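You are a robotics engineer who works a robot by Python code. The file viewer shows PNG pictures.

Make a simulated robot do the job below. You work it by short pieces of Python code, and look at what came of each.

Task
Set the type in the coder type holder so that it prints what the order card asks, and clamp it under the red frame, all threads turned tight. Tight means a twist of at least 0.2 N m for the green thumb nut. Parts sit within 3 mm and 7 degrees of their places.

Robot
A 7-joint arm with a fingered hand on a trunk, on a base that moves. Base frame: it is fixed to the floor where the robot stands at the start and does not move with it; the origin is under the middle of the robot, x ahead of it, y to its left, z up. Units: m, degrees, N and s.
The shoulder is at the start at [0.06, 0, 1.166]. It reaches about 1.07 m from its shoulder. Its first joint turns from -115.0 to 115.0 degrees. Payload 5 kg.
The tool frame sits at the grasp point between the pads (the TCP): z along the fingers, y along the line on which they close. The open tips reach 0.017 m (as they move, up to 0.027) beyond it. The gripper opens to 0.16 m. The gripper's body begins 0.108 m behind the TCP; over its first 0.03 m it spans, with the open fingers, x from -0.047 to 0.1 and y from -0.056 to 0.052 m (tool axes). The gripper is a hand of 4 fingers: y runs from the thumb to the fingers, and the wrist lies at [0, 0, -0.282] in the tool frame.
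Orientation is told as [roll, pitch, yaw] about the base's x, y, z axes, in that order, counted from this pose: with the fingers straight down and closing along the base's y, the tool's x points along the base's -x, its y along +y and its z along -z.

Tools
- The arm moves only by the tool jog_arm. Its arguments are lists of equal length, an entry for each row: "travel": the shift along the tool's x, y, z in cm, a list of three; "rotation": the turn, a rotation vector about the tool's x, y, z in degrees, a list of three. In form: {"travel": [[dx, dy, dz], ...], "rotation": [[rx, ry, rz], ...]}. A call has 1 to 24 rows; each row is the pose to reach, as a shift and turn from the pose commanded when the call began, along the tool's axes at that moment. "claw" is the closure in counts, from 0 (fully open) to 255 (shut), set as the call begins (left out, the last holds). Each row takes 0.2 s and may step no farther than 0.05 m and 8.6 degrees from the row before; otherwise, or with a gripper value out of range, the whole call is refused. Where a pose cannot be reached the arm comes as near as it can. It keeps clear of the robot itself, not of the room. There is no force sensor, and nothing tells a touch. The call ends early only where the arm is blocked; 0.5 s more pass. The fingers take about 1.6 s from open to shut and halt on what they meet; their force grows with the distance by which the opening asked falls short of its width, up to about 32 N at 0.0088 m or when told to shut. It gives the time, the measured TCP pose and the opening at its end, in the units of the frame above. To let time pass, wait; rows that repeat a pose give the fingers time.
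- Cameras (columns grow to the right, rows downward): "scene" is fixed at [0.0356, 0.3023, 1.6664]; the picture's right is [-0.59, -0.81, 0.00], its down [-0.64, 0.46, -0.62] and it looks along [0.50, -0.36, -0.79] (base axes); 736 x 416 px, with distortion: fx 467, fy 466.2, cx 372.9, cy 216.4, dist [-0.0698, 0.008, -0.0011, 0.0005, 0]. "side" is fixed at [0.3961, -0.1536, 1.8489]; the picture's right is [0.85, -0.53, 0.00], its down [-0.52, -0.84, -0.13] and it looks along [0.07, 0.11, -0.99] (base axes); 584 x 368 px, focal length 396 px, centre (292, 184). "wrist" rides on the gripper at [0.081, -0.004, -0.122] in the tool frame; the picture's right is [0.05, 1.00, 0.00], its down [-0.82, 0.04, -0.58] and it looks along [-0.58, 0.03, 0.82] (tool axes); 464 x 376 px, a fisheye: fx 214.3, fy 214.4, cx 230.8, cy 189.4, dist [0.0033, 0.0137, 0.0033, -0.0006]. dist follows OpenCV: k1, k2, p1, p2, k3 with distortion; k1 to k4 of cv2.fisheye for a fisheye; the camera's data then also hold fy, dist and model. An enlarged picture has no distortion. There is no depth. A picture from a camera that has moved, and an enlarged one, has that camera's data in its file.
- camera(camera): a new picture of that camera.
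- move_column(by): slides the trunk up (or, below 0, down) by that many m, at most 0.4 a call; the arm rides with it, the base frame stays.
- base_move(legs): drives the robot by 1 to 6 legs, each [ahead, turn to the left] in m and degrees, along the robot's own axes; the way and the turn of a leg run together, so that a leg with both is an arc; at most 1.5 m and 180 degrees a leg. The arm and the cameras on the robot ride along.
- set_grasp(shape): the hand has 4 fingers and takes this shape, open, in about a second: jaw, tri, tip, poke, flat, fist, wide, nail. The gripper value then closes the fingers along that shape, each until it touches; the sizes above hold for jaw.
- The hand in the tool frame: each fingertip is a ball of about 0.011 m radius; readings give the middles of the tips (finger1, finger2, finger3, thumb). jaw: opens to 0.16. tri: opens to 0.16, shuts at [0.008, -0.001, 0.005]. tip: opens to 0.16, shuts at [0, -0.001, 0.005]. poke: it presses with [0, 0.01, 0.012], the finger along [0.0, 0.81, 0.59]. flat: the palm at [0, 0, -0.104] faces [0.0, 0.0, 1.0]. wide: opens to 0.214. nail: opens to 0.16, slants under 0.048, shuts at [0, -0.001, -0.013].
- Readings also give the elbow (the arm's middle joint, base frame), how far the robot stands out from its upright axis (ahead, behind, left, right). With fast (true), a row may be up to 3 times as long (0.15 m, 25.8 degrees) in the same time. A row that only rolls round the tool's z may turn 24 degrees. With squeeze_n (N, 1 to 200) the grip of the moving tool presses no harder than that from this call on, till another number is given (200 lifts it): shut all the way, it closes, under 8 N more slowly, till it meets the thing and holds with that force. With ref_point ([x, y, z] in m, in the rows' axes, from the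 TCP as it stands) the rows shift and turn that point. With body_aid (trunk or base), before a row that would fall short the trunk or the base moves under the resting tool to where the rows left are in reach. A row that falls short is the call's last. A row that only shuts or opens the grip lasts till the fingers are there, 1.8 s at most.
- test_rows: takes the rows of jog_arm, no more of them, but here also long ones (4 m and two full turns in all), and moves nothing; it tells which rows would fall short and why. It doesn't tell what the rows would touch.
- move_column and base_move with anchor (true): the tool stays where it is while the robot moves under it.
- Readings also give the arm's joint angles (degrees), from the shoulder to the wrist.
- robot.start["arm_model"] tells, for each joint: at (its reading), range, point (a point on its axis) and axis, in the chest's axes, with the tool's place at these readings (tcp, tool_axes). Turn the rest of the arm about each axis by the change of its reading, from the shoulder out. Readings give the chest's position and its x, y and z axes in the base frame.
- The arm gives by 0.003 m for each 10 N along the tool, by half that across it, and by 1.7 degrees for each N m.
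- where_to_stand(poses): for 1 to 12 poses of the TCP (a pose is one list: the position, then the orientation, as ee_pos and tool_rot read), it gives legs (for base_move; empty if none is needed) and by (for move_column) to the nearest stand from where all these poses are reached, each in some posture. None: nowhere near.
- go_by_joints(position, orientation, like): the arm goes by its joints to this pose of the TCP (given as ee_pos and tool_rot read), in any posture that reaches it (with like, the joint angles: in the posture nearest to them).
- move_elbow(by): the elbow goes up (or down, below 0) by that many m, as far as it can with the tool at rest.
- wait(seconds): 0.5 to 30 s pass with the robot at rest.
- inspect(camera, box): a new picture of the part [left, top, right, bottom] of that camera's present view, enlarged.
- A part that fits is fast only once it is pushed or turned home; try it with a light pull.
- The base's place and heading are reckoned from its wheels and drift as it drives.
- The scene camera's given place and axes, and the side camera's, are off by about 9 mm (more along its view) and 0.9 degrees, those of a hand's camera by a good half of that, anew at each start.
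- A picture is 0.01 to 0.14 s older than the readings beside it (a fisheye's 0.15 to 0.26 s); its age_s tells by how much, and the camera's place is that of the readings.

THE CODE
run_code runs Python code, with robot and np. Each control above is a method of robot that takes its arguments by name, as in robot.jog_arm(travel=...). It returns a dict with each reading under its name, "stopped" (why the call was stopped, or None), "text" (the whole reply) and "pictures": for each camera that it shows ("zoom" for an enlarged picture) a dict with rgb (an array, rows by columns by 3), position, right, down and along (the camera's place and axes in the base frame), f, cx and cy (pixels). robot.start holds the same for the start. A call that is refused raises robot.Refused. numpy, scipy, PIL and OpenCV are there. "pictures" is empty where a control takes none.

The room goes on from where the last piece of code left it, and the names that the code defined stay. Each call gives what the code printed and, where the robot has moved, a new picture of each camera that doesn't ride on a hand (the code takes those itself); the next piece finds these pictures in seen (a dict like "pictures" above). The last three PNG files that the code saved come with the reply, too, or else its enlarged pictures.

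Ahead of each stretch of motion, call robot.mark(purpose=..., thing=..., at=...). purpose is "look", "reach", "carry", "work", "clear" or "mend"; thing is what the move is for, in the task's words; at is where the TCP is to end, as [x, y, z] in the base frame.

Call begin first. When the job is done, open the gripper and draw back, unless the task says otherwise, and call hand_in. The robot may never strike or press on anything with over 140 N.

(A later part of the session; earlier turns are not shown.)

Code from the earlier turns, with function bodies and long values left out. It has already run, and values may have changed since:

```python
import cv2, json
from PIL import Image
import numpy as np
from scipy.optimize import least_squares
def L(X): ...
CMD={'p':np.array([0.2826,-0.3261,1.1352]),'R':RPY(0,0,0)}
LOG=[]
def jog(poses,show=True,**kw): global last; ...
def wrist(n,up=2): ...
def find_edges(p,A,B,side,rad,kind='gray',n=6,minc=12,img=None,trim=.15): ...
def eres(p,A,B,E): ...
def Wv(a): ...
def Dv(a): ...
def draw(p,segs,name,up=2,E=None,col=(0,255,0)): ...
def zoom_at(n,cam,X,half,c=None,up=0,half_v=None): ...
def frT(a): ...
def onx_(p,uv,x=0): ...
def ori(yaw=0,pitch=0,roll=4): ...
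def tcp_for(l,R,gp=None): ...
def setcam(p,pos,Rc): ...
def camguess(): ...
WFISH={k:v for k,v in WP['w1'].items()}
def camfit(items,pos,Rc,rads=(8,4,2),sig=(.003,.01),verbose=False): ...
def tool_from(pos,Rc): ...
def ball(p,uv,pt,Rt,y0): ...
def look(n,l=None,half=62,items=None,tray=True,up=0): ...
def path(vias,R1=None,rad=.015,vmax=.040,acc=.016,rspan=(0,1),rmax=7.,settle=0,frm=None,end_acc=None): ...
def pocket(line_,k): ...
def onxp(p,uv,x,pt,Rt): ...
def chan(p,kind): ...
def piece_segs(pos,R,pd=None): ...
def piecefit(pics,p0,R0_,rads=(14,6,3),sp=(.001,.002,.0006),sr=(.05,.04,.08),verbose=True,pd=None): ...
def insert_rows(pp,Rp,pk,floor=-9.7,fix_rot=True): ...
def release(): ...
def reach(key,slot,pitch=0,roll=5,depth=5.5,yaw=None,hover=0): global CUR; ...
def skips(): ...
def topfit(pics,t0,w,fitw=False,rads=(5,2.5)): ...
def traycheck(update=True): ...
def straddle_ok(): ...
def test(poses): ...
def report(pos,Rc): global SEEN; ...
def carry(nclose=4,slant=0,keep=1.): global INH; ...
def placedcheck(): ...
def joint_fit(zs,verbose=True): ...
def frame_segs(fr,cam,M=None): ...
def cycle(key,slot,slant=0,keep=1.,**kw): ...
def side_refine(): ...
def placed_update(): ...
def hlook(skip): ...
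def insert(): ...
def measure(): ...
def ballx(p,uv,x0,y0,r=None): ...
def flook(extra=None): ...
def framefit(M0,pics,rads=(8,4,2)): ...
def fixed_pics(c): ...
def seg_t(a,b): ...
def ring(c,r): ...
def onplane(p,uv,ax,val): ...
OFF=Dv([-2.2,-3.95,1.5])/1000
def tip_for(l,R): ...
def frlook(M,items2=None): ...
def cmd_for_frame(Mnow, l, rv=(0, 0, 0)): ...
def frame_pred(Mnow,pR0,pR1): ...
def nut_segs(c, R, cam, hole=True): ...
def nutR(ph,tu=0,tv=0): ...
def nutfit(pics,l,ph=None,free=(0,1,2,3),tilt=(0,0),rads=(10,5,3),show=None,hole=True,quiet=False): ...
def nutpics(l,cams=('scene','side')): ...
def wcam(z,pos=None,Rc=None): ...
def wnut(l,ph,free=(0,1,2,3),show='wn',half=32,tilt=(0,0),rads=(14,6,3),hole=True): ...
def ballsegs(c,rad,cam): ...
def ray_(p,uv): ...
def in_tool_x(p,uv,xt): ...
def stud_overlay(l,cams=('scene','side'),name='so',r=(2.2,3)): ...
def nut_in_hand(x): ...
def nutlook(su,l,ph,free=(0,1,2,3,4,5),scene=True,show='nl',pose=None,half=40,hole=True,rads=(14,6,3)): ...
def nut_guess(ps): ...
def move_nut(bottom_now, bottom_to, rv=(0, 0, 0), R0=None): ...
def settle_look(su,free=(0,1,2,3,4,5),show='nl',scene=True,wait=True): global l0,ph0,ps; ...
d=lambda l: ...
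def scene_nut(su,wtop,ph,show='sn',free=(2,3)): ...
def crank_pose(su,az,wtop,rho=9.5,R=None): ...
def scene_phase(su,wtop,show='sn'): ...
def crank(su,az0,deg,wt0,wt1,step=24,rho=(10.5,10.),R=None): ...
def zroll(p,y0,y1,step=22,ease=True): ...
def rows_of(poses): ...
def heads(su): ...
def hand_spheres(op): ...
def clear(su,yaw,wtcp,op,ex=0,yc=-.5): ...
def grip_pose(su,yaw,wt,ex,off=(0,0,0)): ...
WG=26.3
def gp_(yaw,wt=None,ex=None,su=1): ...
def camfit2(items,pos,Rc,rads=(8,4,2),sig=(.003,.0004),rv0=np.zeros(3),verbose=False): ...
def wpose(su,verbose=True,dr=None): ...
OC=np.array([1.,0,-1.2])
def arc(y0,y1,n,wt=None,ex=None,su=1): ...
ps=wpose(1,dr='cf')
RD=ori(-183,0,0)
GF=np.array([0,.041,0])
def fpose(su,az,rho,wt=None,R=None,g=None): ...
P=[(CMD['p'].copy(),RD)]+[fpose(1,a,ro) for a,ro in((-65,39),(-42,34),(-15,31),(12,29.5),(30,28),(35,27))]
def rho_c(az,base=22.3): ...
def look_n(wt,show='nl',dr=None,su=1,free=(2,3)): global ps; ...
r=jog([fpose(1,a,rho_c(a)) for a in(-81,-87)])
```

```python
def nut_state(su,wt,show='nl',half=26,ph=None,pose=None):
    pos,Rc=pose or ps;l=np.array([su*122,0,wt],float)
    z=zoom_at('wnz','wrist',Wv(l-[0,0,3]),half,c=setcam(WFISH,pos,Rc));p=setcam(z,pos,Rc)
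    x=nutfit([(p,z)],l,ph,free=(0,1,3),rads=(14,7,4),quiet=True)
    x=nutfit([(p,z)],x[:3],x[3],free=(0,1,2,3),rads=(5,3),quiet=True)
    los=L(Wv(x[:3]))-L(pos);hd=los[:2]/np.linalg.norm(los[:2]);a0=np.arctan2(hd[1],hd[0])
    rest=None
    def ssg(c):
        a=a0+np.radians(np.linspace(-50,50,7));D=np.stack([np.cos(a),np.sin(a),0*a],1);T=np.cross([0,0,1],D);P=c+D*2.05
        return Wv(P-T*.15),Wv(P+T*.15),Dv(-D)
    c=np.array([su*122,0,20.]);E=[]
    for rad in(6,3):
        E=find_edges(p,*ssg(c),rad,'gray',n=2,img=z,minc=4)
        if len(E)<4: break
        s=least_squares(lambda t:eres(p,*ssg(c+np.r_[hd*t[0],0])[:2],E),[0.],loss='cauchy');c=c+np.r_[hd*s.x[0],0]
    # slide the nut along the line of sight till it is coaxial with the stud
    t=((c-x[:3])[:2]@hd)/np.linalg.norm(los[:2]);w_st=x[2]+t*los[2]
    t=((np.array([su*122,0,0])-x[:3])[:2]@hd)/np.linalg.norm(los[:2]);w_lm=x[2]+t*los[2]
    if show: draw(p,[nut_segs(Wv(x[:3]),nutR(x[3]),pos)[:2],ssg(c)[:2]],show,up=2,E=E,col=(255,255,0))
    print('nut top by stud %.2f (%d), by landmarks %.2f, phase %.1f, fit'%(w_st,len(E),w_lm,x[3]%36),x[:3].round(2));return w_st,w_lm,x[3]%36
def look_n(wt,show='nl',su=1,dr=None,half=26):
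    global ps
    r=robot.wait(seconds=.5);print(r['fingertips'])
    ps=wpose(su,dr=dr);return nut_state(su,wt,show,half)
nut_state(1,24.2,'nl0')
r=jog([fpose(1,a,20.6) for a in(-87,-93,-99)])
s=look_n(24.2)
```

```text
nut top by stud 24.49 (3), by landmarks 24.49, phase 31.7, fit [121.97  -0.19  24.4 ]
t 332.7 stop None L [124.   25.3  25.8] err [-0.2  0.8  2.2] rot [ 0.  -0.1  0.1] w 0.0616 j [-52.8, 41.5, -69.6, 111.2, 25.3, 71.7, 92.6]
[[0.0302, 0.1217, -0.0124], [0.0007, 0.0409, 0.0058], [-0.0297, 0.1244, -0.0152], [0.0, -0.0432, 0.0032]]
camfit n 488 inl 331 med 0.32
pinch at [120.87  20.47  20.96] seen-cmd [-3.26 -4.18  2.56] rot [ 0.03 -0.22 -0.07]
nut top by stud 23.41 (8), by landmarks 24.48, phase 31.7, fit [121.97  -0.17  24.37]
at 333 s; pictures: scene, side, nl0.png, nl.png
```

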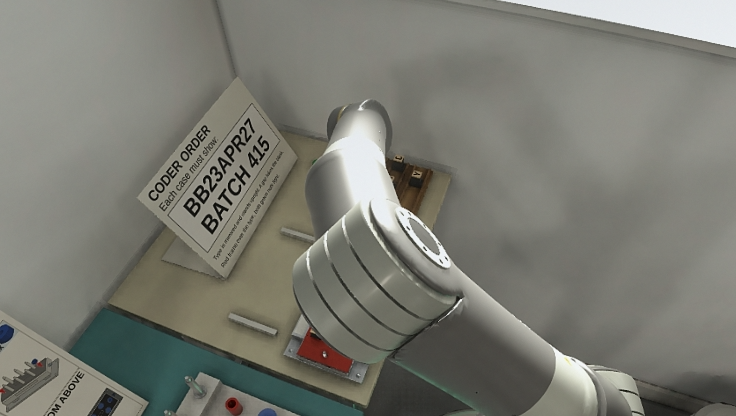

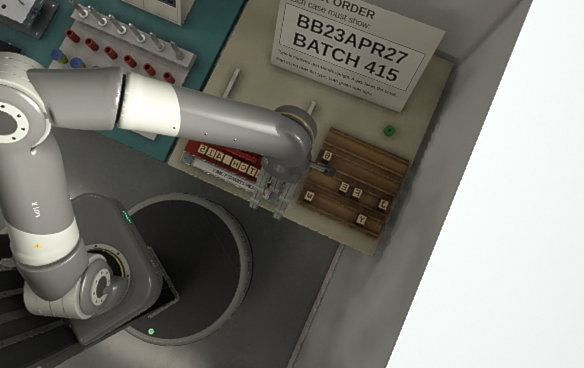

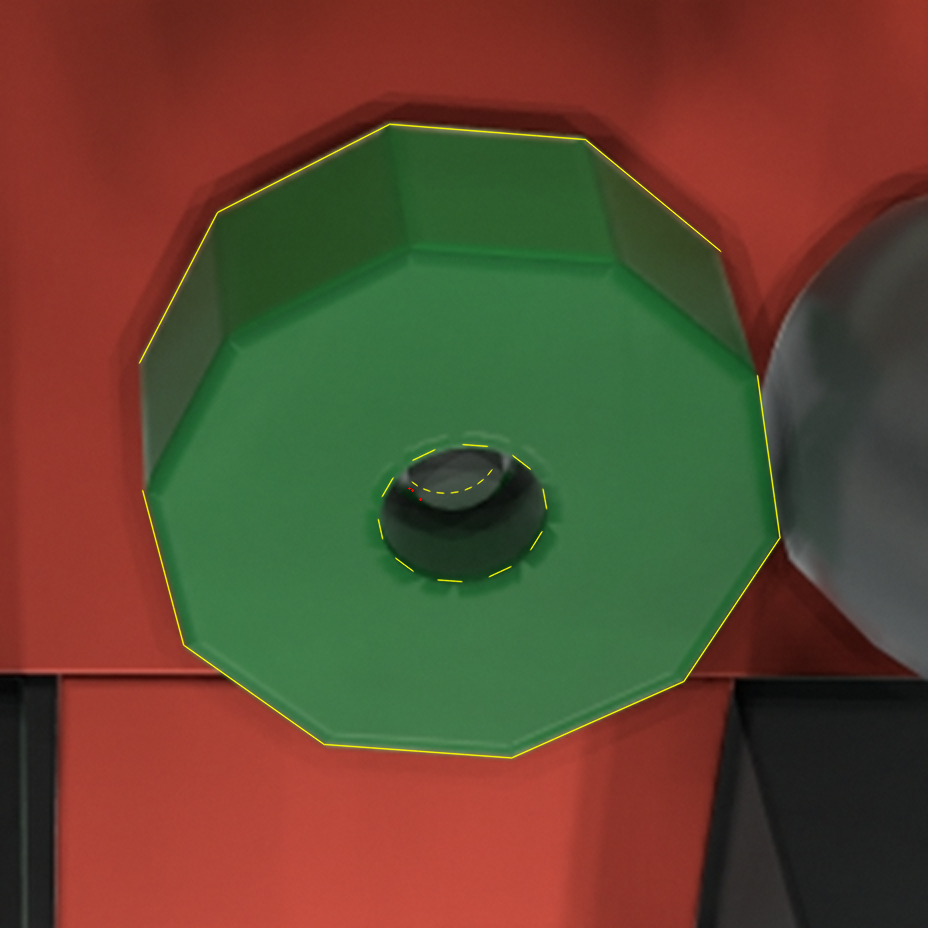

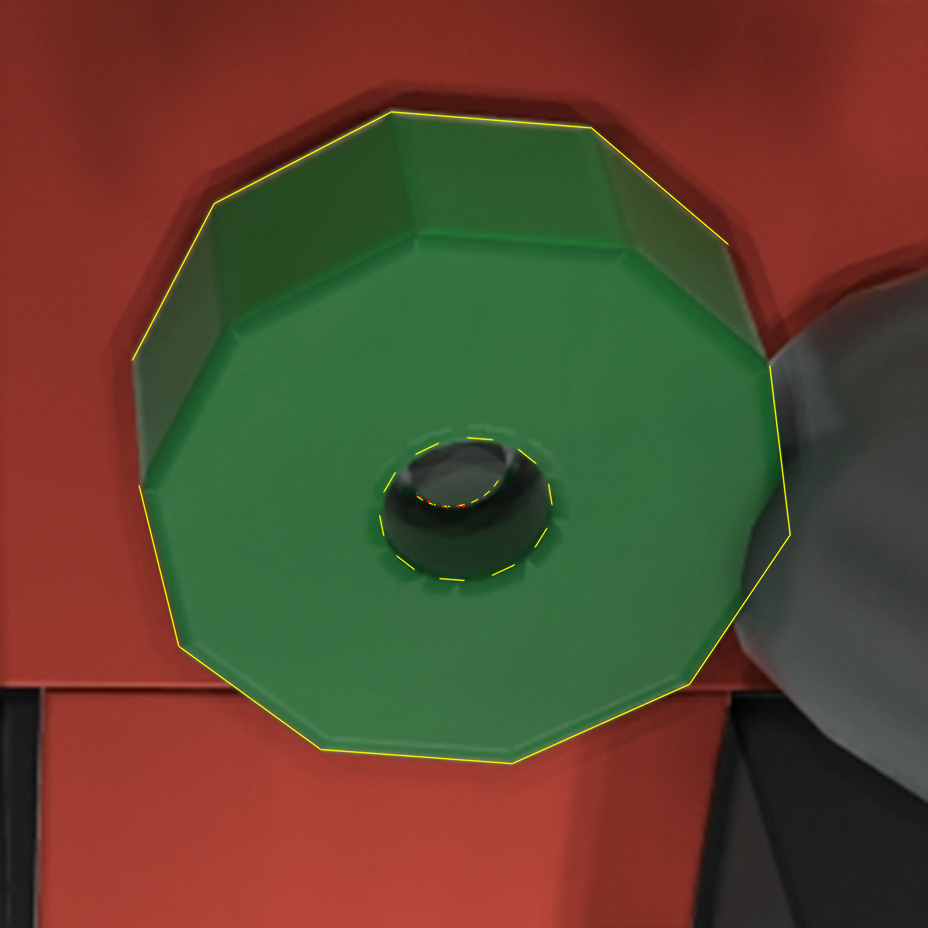

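```python
import os,glob
fs_=sorted(glob.glob('*_zoom.png'),key=os.path.getmtime);print(os.getcwd(),len(fs_),fs_[-70:])
print([f for f in os.listdir('.') if not f.endswith('.png')][:20])
if fs_:
    im=Image.open(fs_[-1]);print(im.size,im.info)
```

```text
/workdir/runs/start0 0 []
['now.json', '.link', '.new', '.mark', '.shown', 'printed.txt', 'pics']
at 333 s; pictures: none, as the robot has not moved
```

```python
fs_=sorted(glob.glob('pics/*.png'),key=os.path.getmtime);print(len(fs_),[os.path.basename(f) for f in fs_[-75:]])
if fs_:
    im=Image.open(fs_[-1]);print(im.size,im.info)
```

```text
717 ['099_side.png', '087_scene.png', '260_zoom.png', '372_zoom.png', '072_zoom.png', '220_wrist.png', '773_side.png', '594_zoom.png', '368_zoom.png', '028_zoom.png', '568_zoom.png', '770_zoom.png', '017_zoom.png', '820_zoom.png', '205_zoom.png', '608_wrist.png', '540_zoom.png', '489_side.png', '034_zoom.png', '217_zoom.png', '002_zoom.png', '711_scene.png', '210_zoom.png', '324_zoom.png', '406_zoom.png', '059_wrist.png', '327_zoom.png', '454_zoom.png', '617_zoom.png', '054_zoom.png', '699_scene.png', '680_wrist.png', '085_zoom.png', '619_scene.png', '589_side.png', '298_zoom.png', '365_scene.png', '019_zoom.png', '213_zoom.png', '560_zoom.png', '144_zoom.png', '355_zoom.png', '387_zoom.png', '386_zoom.png', '015_zoom.png', '473_zoom.png', '600_zoom.png', '341_zoom.png', '601_zoom.png', '799_side.png', '646_wrist.png', '231_zoom.png', '305_zoom.png', '785_scene.png', '730_zoom.png', '586_zoom.png', '394_zoom.png', '724_zoom.png', '500_wrist.png', '817_scene.png', '545_zoom.png', '797_zoom.png', '000_side.png', '266_side.png', '463_zoom.png', '833_zoom.png', '432_zoom.png', '086_zoom.png', '733_scene.png', '723_zoom.png', '149_zoom.png', '331_zoom.png', '031_zoom.png', '542_zoom.png',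 '123_zoom.png']
(584, 368) {}
at 333 s; pictures: none, as the robot has not moved
```

```python
fs_=sorted(f for f in glob.glob('pics/*_zoom.png') if int(os.path.basename(f)[:3])>=700)
tiles=[]
for f in fs_:
    im=np.array(Image.open(f).convert('RGB'));t=cv2.resize(im,(140,int(140*im.shape[0]/im.shape[1])));t=np.pad(t,((0,140-t.shape[0]),(0,0),(0,0)))[:140]
    t=np.ascontiguousarray(t);cv2.putText(t,os.path.basename(f)[:3],(2,14),0,.5,(255,255,0),1);tiles.append(t)
while len(tiles)%10: tiles.append(tiles[0]*0)
Image.fromarray(np.concatenate([np.concatenate(tiles[i:i+10],1) for i in range(0,len(tiles),10)],0)).save('sheet.png');print(len(fs_))
```

```text
77
at 333 s; pictures: sheet.png
```

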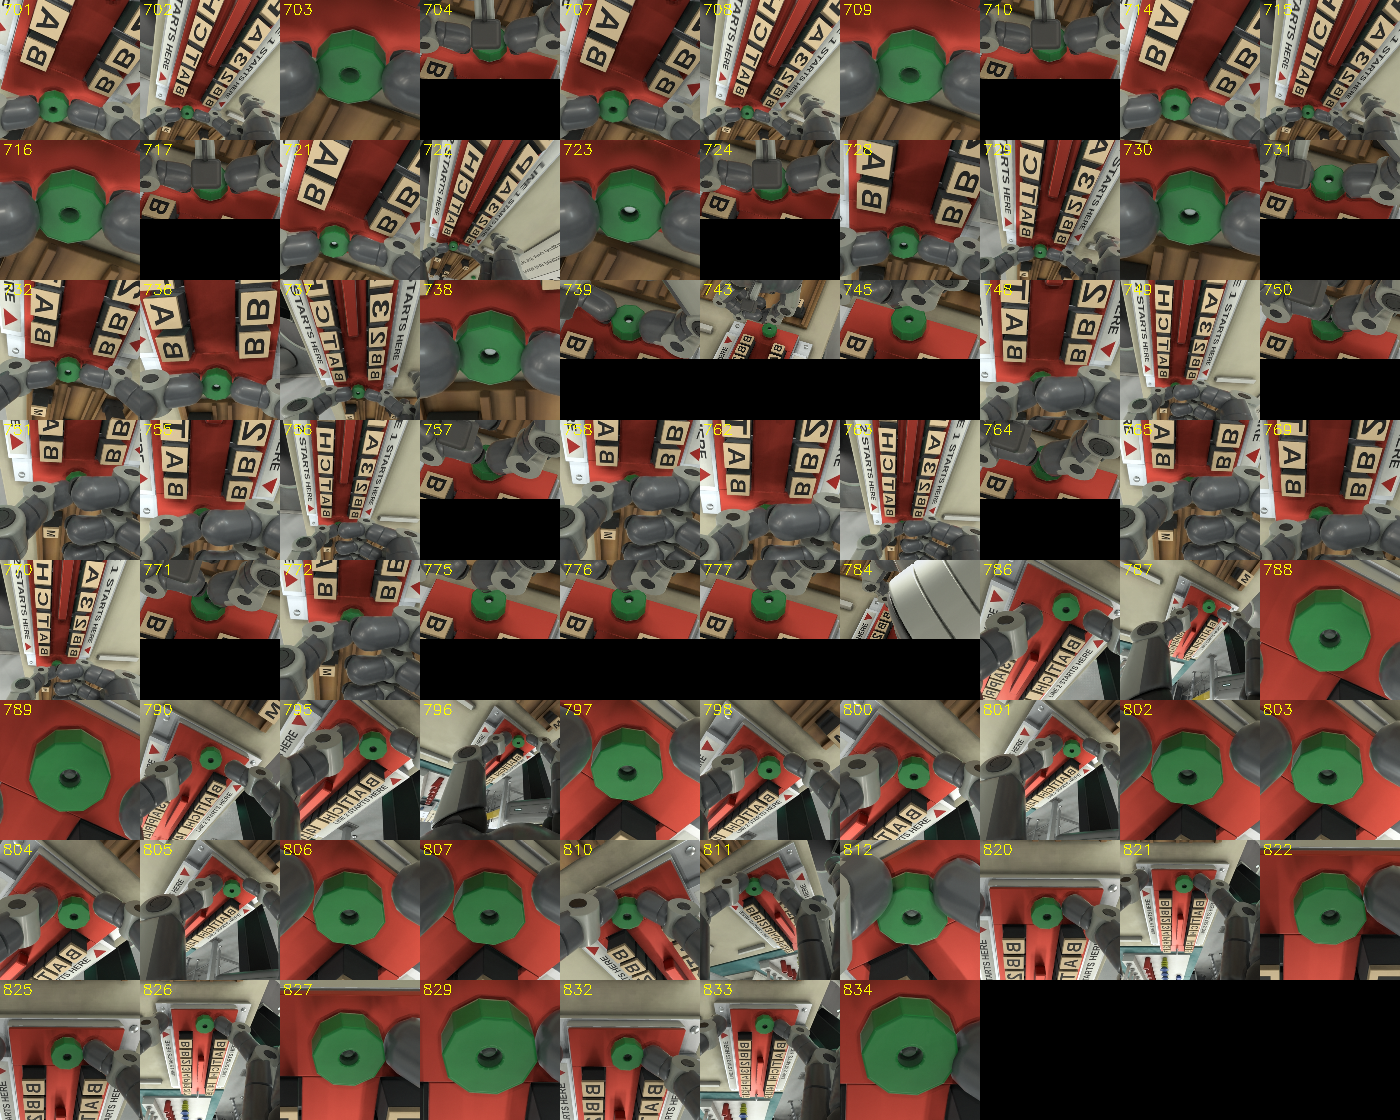

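```python
def ld(n): return np.array(Image.open('pics/%d_zoom.png'%n).convert('RGB')).astype(float)
out=[]
for n,(cx,cy) in {723:(230,246),730:(230,254),738:(230,252),807:(231,250),812:(236,256),827:(229,257)}.items():
    im=ld(n);c=im[cy-45:cy+45,cx-45:cx+45]
    out.append(np.clip(cv2.resize(c,None,fx=5,fy=5,interpolation=cv2.INTER_CUBIC)*(2.2 if n>800 else 1.2),0,255).astype(np.uint8))
    col=im[:,cx-4:cx+6].mean(1);g=col[:,1]-(col[:,0]+col[:,2])/2;gr=col.mean(1)
    def edge(sig,a,b,sg):
        dd=sg*(sig[a+1:b+1]-sig[a-1:b-1]);j=np.argmax(dd);w_=np.clip(dd[max(0,j-2):j+3]-.4*dd[j],0,None);return a+(np.arange(max(0,j-2),max(0,j-2)+len(w_))*w_).sum()/w_.sum()
    t=edge(g,cy-40,cy-12,-1);b=edge(g,cy+12,cy+40,1);s_=edge(col[:,0],int(t)+8,int(t)+34,-1);n0=edge(g,cy-175,cy-130,1);n1=edge(g,cy+70,cy+115,-1)
    print(n,'hole',round(t,1),round(b,1),'stud edge',round(s_,1),'nut',round(n0,1),round(n1,1),'stud-hole top',round(s_-t,2),'stud-nut mid',round(s_-(n0+n1)/2,2))
Image.fromarray(np.concatenate([np.concatenate(out[:3],1),np.concatenate(out[3:],1)],0)).save('holes.png')
```

```text
723 hole 220.6 272.3 stud edge 240.7 nut 97.0 338.0 stud-hole top 20.08 stud-nut mid 23.18
730 hole 228.7 280.4 stud edge 248.7 nut 101.6 347.6 stud-hole top 20.02 stud-nut mid 24.11
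738 hole 227.8 279.4 stud edge 248.1 nut 101.1 346.5 stud-hole top 20.29 stud-nut mid 24.3
807 hole 230.2 280.1 stud edge 250.6 nut 106.3 345.4 stud-hole top 20.37 stud-nut mid 24.75
812 hole 231.5 281.5 stud edge 253.2 nut 108.2 346.0 stud-hole top 21.76 stud-nut mid 26.15
827 hole 231.7 282.6 stud edge 254.5 nut 109.3 349.6 stud-hole top 22.77 stud-nut mid 25.09
at 333 s; pictures: holes.png
```

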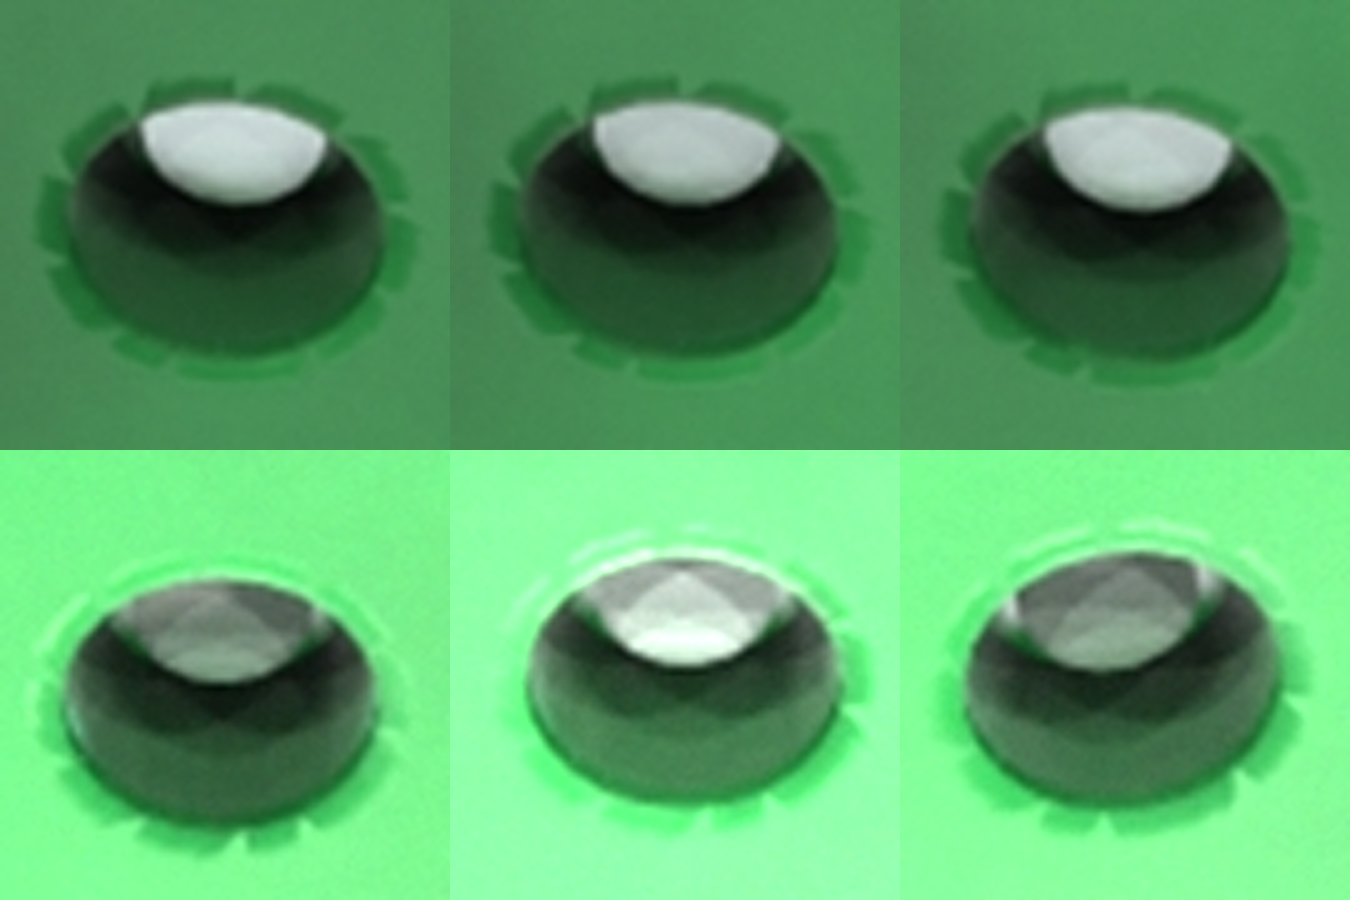

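```python
r=jog([fpose(1,a,18.3) for a in(-99,-106,-113)])
s=look_n(24.2)
```

```text
t 334.2 stop None L [120.9  26.5  26. ] err [ 0.7 -1.6  2.4] rot [0.1 0.  0.1] w 0.0613 j [-53.3, 41.6, -69.6, 111.2, 25.2, 71.7, 93.0]
[[0.0302, 0.1217, -0.0124], [0.0002, 0.0421, 0.0058], [-0.0297, 0.1244, -0.0152], [0.0, -0.0432, 0.0032]]
camfit n 466 inl 318 med 0.28
pinch at [117.78  22.39  21.27] seen-cmd [-2.42 -5.76  2.87] rot [ 0.03 -0.24 -0.03]
nut top by stud 23.50 (6), by landmarks 24.47, phase 24.6, fit [122.02  -0.2   24.41]
at 335 s; pictures: scene, side, nl.png
```

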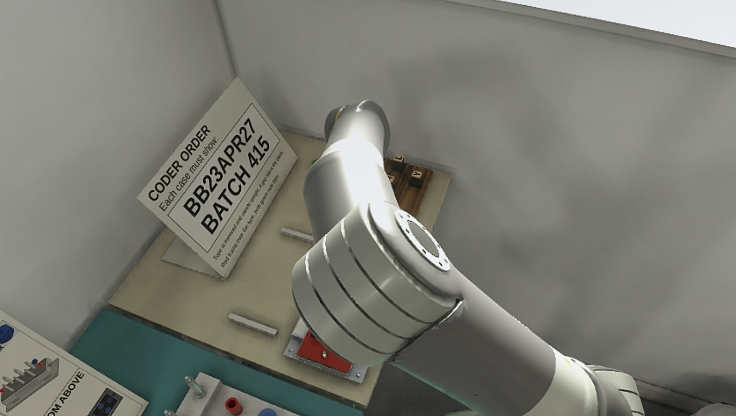

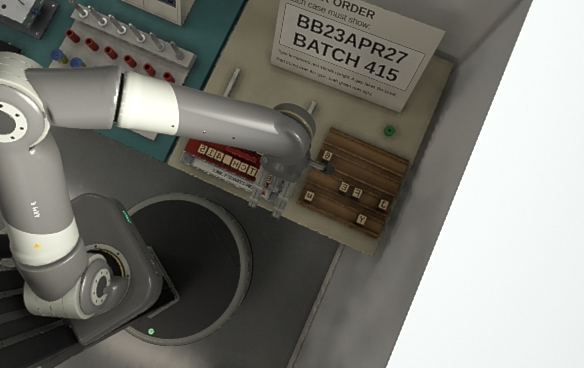

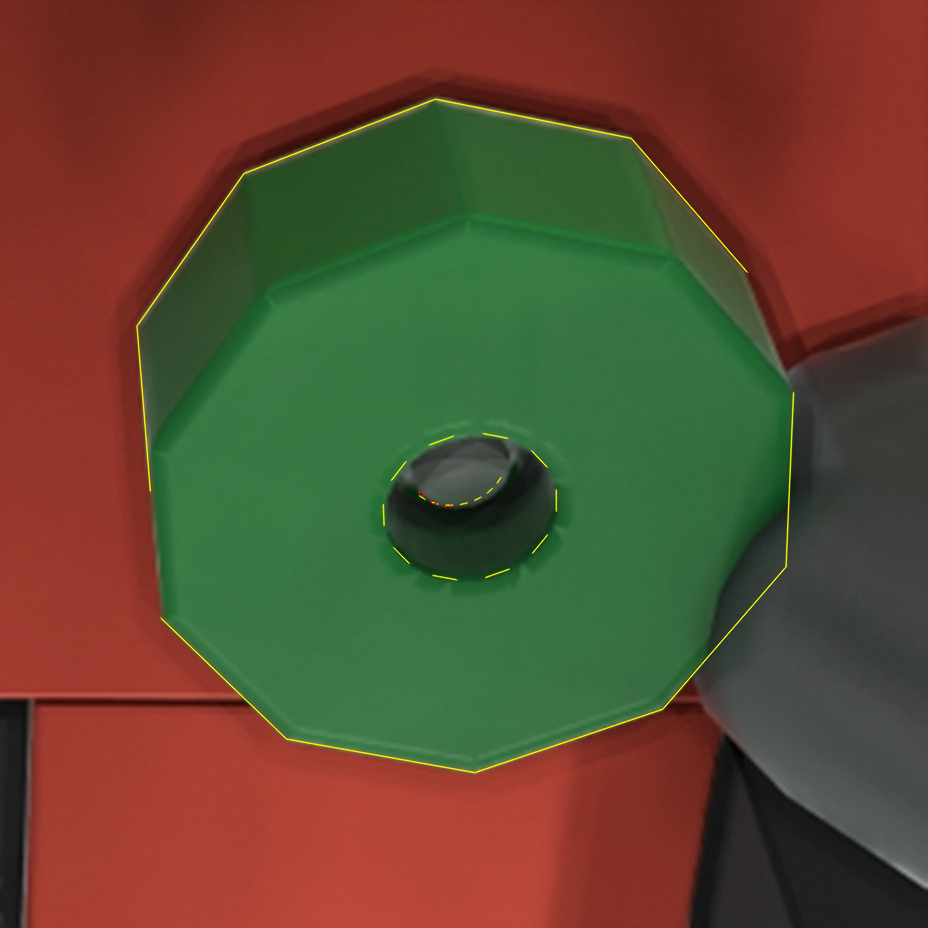

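```python
def back_rows(su=1):
    return [fpose(su,a,ro) for a,ro in((-117,24),(-95,28),(-65,29),(-35,29),(-5,29),(20,28),(35,25.5))]
def sweep_rows(a0=35,a1=-125,n=10,base=18.5,su=1): return [fpose(su,a,rho_c(a,base)) for a in np.linspace(a0,a1,n+1)]
r=jog([fpose(1,-125,18.3)]+back_rows()+sweep_rows(35,-13,3))
r=robot.wait(seconds=.5);ps=wpose(1)
r=jog(sweep_rows(-29,-125,6))
s=look_n(23.6)
```

```text
t 337.5 stop None L [147.1  41.2  25.4] err [1.7 0.4 1.8] rot [0.1 0.1 0.2] w 0.0614 j [-48.3, 43.5, -67.2, 106.2, 24.9, 73.7, 91.8]
camfit n 503 inl 357 med 0.25
pinch at [142.47  37.48  21.3 ] seen-cmd [-2.91 -3.36  2.9 ] rot [ 0.03 -0.25  0.13]
t 339.9 stop None L [116.9  27.4  24.3] err [ 0.2 -2.3  0.7] rot [ 0.3  0.1 -0.1] w 0.0626 j [-53.7, 41.4, -69.5, 111.3, 25.2, 71.5, 93.7]
[[0.0302, 0.1217, -0.0124], [-0.0002, 0.0424, 0.0067], [-0.0297, 0.1244, -0.0152], [0.0, -0.0432, 0.0032]]
camfit n 448 inl 310 med 0.34
pinch at [113.58  24.05  21.19] seen-cmd [-3.16 -5.79  2.79] rot [ 0.03 -0.24 -0.14]
nut top by stud 23.25 (5), by landmarks 24.18, phase 29.3, fit [122.    -0.19  24.09]
at 340 s; pictures: scene, side, nl.png
```

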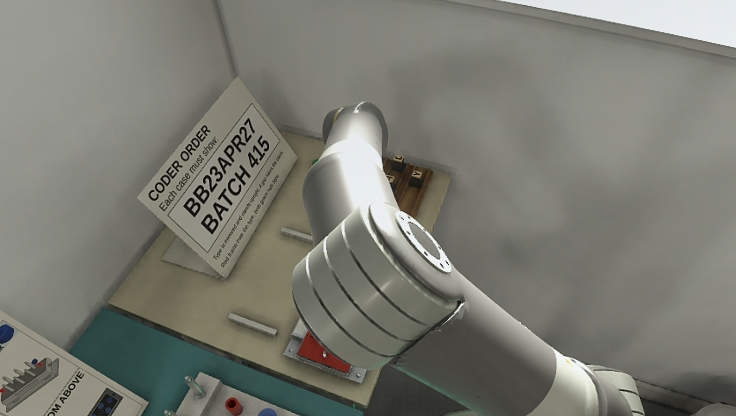

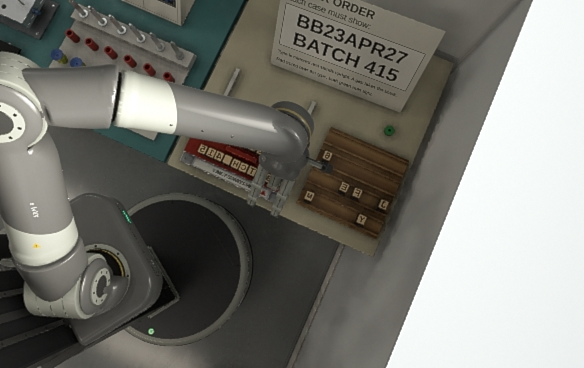

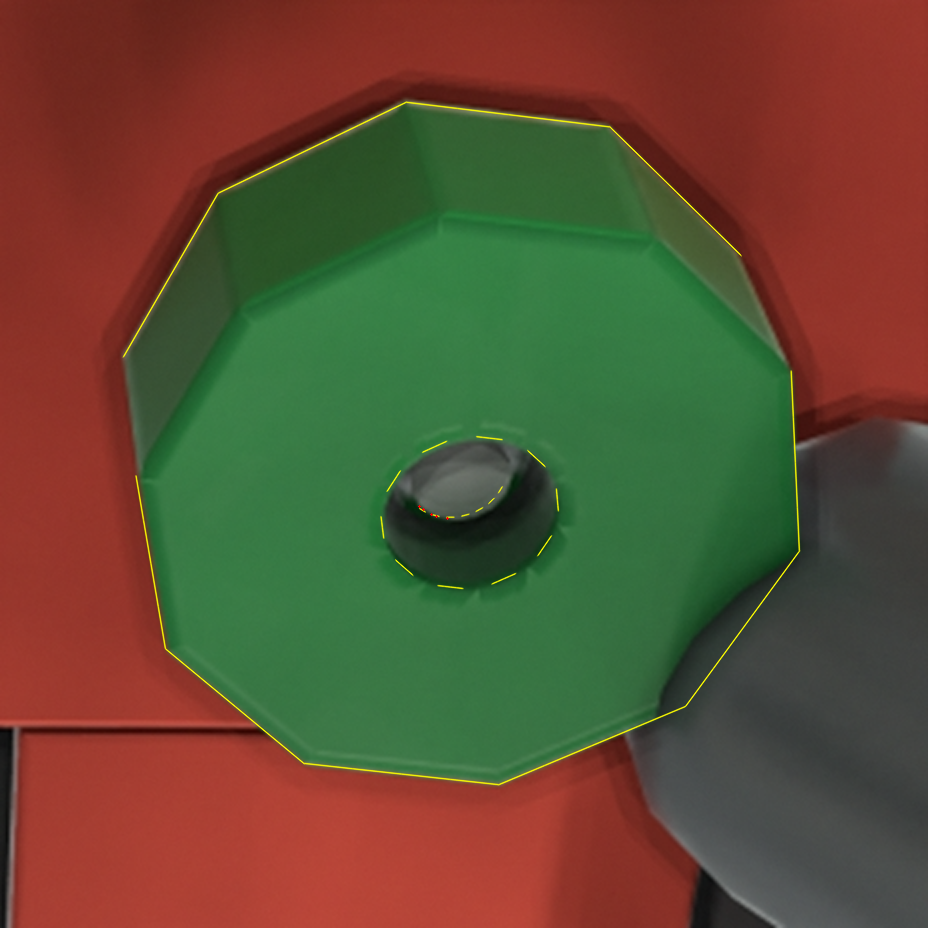

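```python
for p_,R_,dd in LOG[-8:]:
    f=L(p_+OFF+R_@GF)-OC-[122,0,0]
    print(dd['clock'],'az',round(np.degrees(np.arctan2(f[1],f[0]))),'rho',np.hypot(*f[:2]).round(1),(L(dd['ee_pos'])-L(p_)).round(1),dd['fingertips'][1])
im=ld(sorted(int(os.path.basename(f)[:3]) for f in glob.glob('pics/*_zoom.png'))[-5]);Image.fromarray(cv2.resize(im,None,fx=2,fy=2,interpolation=cv2.INTER_CUBIC).clip(0,255).astype(np.uint8)).save('mid.png')
```

```text
326.0 az -79 rho 42.7 [0.1 0.  2. ] [-0.0001, 0.0237, 0.0061]
328.1 az 35 rho 27.0 [ 0.7 -0.5  1.8] [0.0002, 0.041, 0.0069]
330.0 az -75 rho 22.3 [ 0.1 -1.2  1.2] [0.0, 0.0415, 0.0058]
331.1 az -87 rho 22.3 [-0.  -0.3  1.1] [0.0003, 0.0412, 0.0077]
332.7 az -99 rho 20.6 [-0.2  0.8  2.2] [-0.0002, 0.0422, 0.0061]
334.2 az -113 rho 18.3 [ 0.7 -1.6  2.4] [-0.0004, 0.042, 0.0065]
337.5 az -13 rho 18.5 [1.7 0.4 1.8] [-0.0006, 0.0404, 0.0067]
339.9 az -125 rho 18.5 [ 0.2 -2.3  0.7] [0.0003, 0.0434, 0.0062]
at 340 s; pictures: mid.png
```

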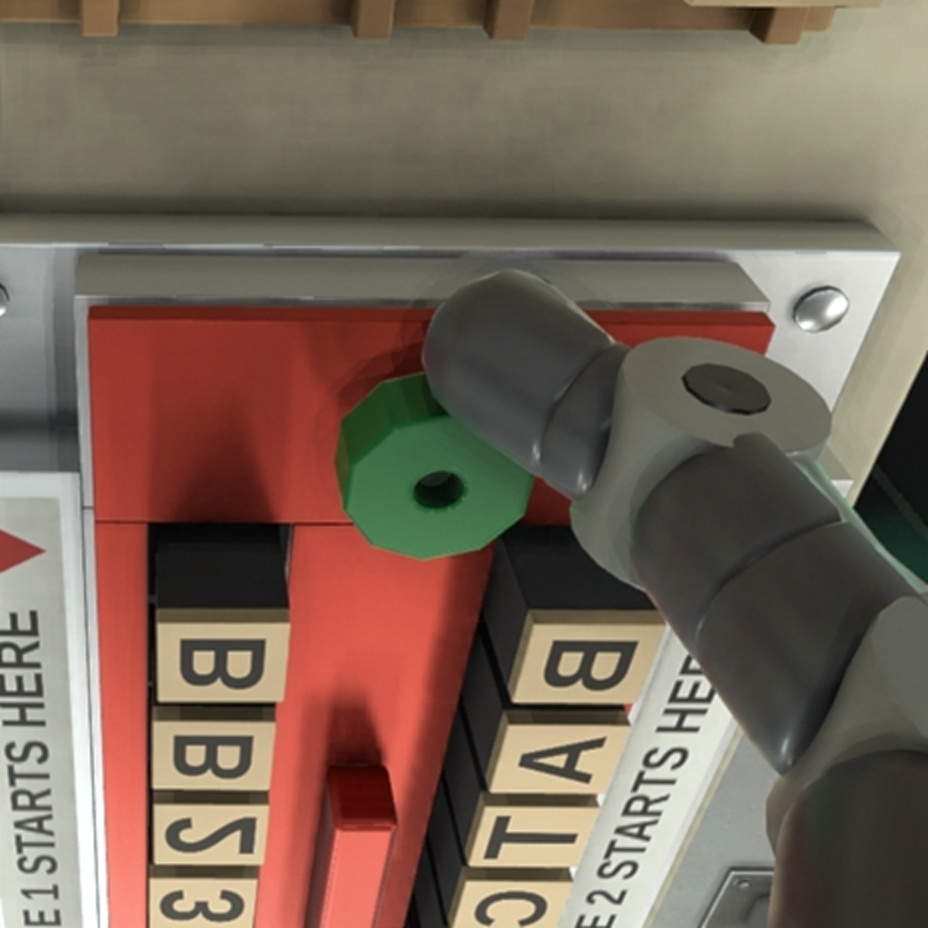

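```python
def cyc(base=16.8,su=1,wt=None,a0=35,a1=-127):
    back=[(-116,24),(-78,30),(-32,31),(10,30),(a0+1,24.5)]
    return [fpose(su,a,ro,wt) for a,ro in back]+[fpose(su,a,rho_c(a,base),wt) for a in np.linspace(a0-4,a1,7)]
r=jog(cyc()+cyc())
s=look_n(23.)
```

```text
t 345.7 stop None L [116.7  31.2  24.4] err [-0.6 -0.3  0.8] rot [ 0.3  0.2 -0.1] w 0.0651 j [-53.9, 41.7, -69.8, 111.0, 25.3, 72.0, 93.6]
[[0.0302, 0.1217, -0.0124], [0.0003, 0.0442, 0.0063], [-0.0297, 0.1244, -0.0152], [0.0, -0.0432, 0.0032]]
camfit n 457 inl 313 med 0.31
pinch at [113.42  25.84  20.99] seen-cmd [-3.82 -5.73  2.59] rot [ 0.01 -0.23 -0.21]
nut top by stud 23.67 (3), by landmarks 23.67, phase 12.9, fit [121.99  -0.16  23.57]
at 346 s; pictures: scene, side, nl.png
```

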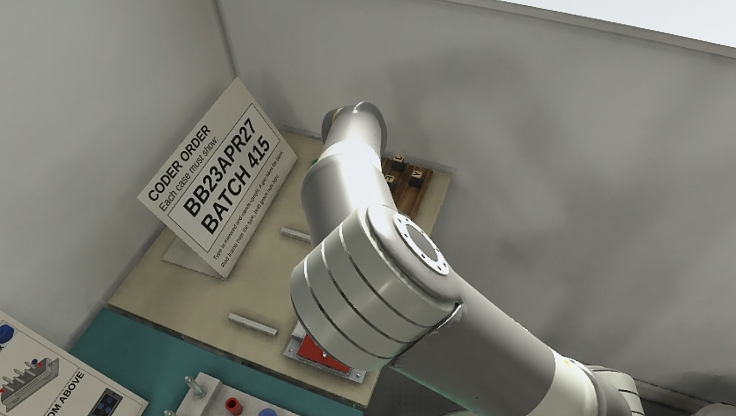

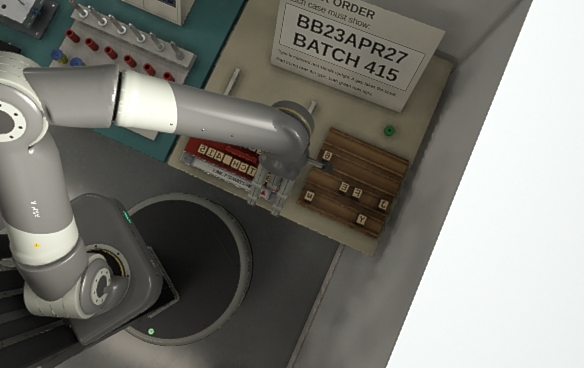

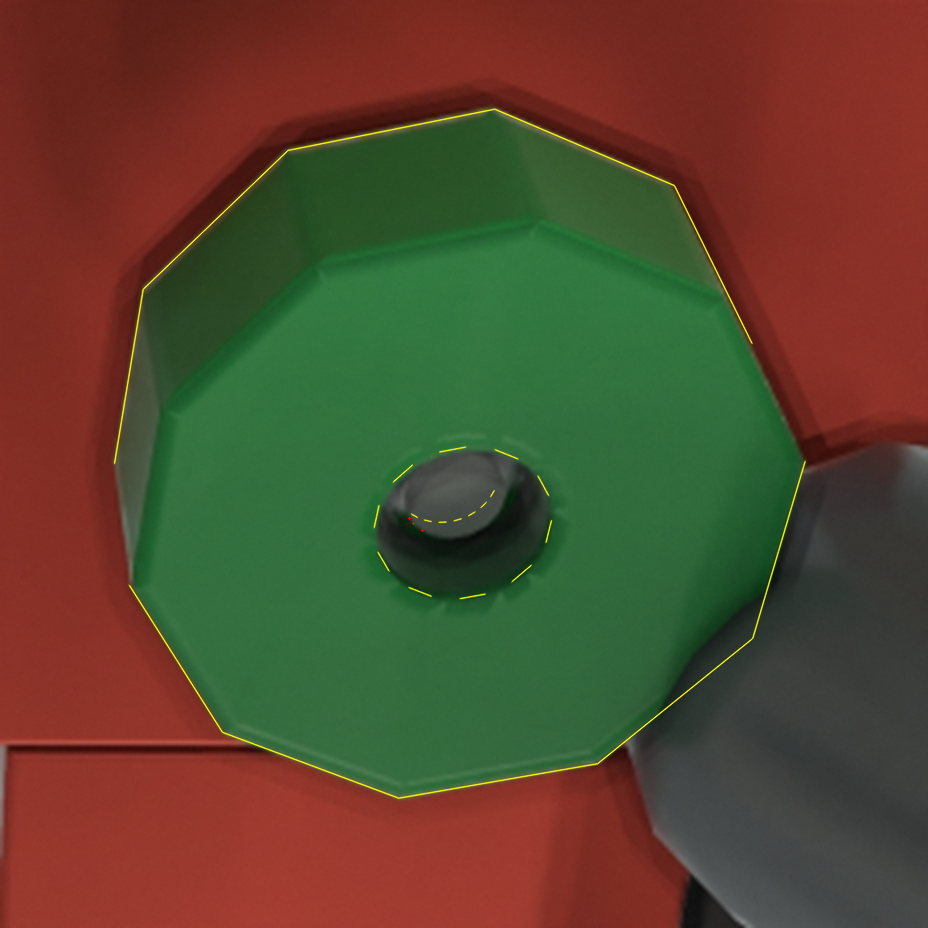

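```python
def rho_c(az,base=17.,k=2.6): return base+k*max(0,np.sin(np.radians(az)))
def cyc(base=17.,su=1,wt=None,a0=62,a1=-127):
    back=[(-114,24),(-70,31),(-18,32),(30,31),(a0+2,25.5)]
    return [fpose(su,a,ro,wt) for a,ro in back]+[fpose(su,a,rho_c(a,base),wt) for a in np.linspace(a0-6,a1,7)]
r=jog(cyc()+cyc())
def quick(wt,su=1,show='nl'):
    global ps
    ps=wpose(su,verbose=True);return nut_state(su,wt,show)
s=look_n(23.)
```

```text
t 351.5 stop None L [117.3  29.6  24. ] err [ 0.2 -1.7  0.4] rot [ 0.3  0.1 -0.2] w 0.0643 j [-53.5, 41.2, -69.1, 111.0, 24.9, 71.5, 94.2]
[[0.0302, 0.1217, -0.0124], [0.001, 0.0444, 0.0064], [-0.0297, 0.1244, -0.0152], [0.0, -0.0432, 0.0032]]
camfit n 460 inl 315 med 0.35
pinch at [113.6   26.03  20.75] seen-cmd [-3.52 -5.39  2.35] rot [ 0.01 -0.23 -0.23]
nut top by stud 22.20 (7), by landmarks 23.28, phase 25.6, fit [121.99  -0.16  23.19]
at 352 s; pictures: scene, side, nl.png
```

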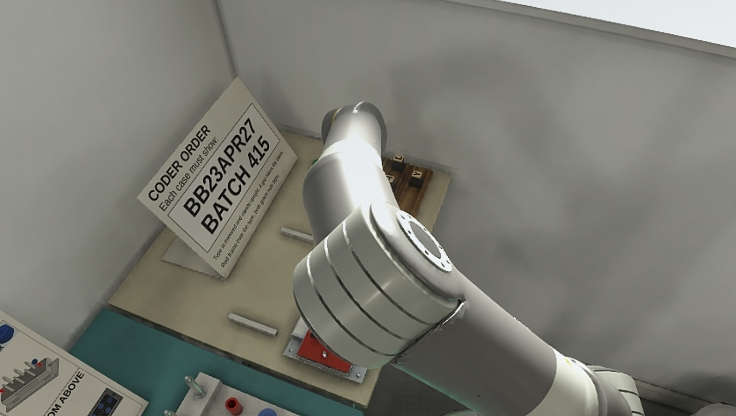

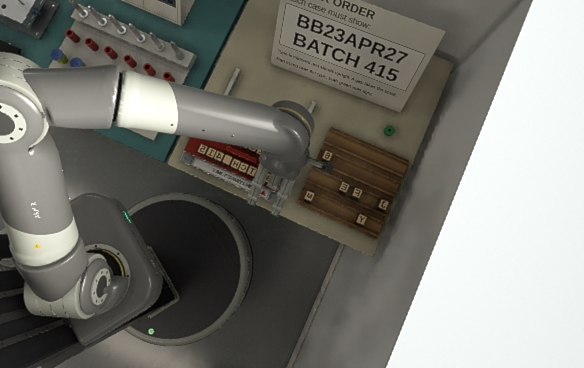

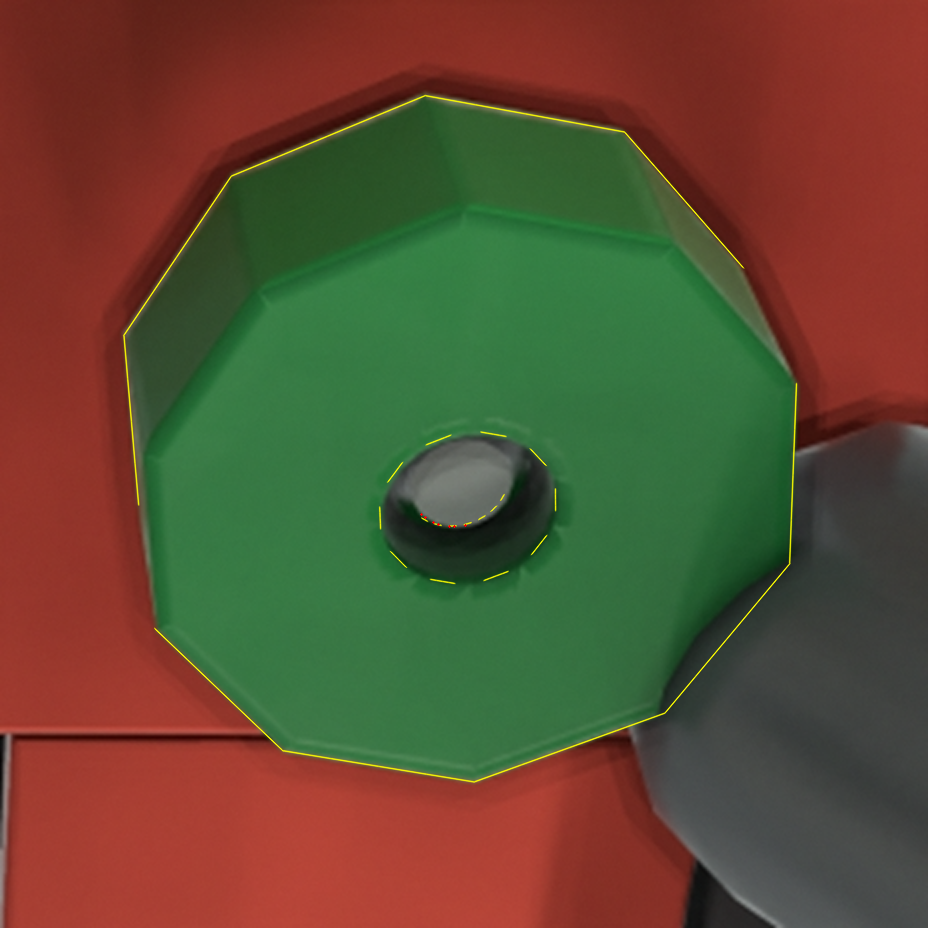

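```python
def part(P,wt,tag):
    r=jog(P,show=False);r=robot.wait(seconds=.5)
    global ps
    ps=wpose(1,verbose=False);pt,Rt=tool_from(*ps);f=L(pt+Rt@np.array(r['fingertips'][1]))-[122,0,0];fc=L(CMD['p']+OFF+CMD['R']@GF)-OC-[122,0,0]
    print(tag,'finger az %.0f rho %.1f w %.1f | cmd az %.0f rho %.1f'%(np.degrees(np.arctan2(f[1],f[0])),np.hypot(*f[:2]),f[2],np.degrees(np.arctan2(fc[1],fc[0])),np.hypot(*fc[:2])),r['fingertips'][1],end=' ')
    return nut_state(1,wt,show='p_'+tag)
back=[(-114,24),(-70,31),(-18,32),(20,31),(36,25.5)]
part([fpose(1,a,ro) for a,ro in back],23.2,'a')
part([fpose(1,a,rho_c(a)) for a in(32,16,0,-16)],23.2,'b')
part([fpose(1,a,rho_c(a)) for a in(-34,-52,-70)],23.1,'c')
part([fpose(1,a,rho_c(a)) for a in(-89,-108,-127)],23.,'d')
```

```text
a finger az 38 rho 26.0 w 20.3 | cmd az 36 rho 25.5 [-0.0001, 0.0401, 0.0056] nut top by stud 23.26 (2), by landmarks 23.26, phase 20.6, fit [121.54   0.04  22.88]
b finger az -34 rho 19.5 w 20.1 | cmd az -16 rho 17.0 [-0.0002, 0.0474, 0.0066] nut top by stud 23.17 (11), by landmarks 23.12, phase 32.6, fit [121.15  -0.16  22.14]
c finger az -69 rho 21.1 w 19.0 | cmd az -70 rho 17.0 [0.0004, 0.0425, 0.0076] nut top by stud 23.00 (11), by landmarks 23.10, phase 22.1, fit [121.95  -0.19  22.97]
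d finger az -120 rho 20.6 w 20.1 | cmd az -127 rho 17.0 [-0.0001, 0.0422, 0.006] nut top by stud 22.75 (9), by landmarks 23.01, phase 6.9, fit [121.99  -0.26  22.86]
at 359 s; pictures: scene, side, p_b.png, p_c.png, p_d.png
```

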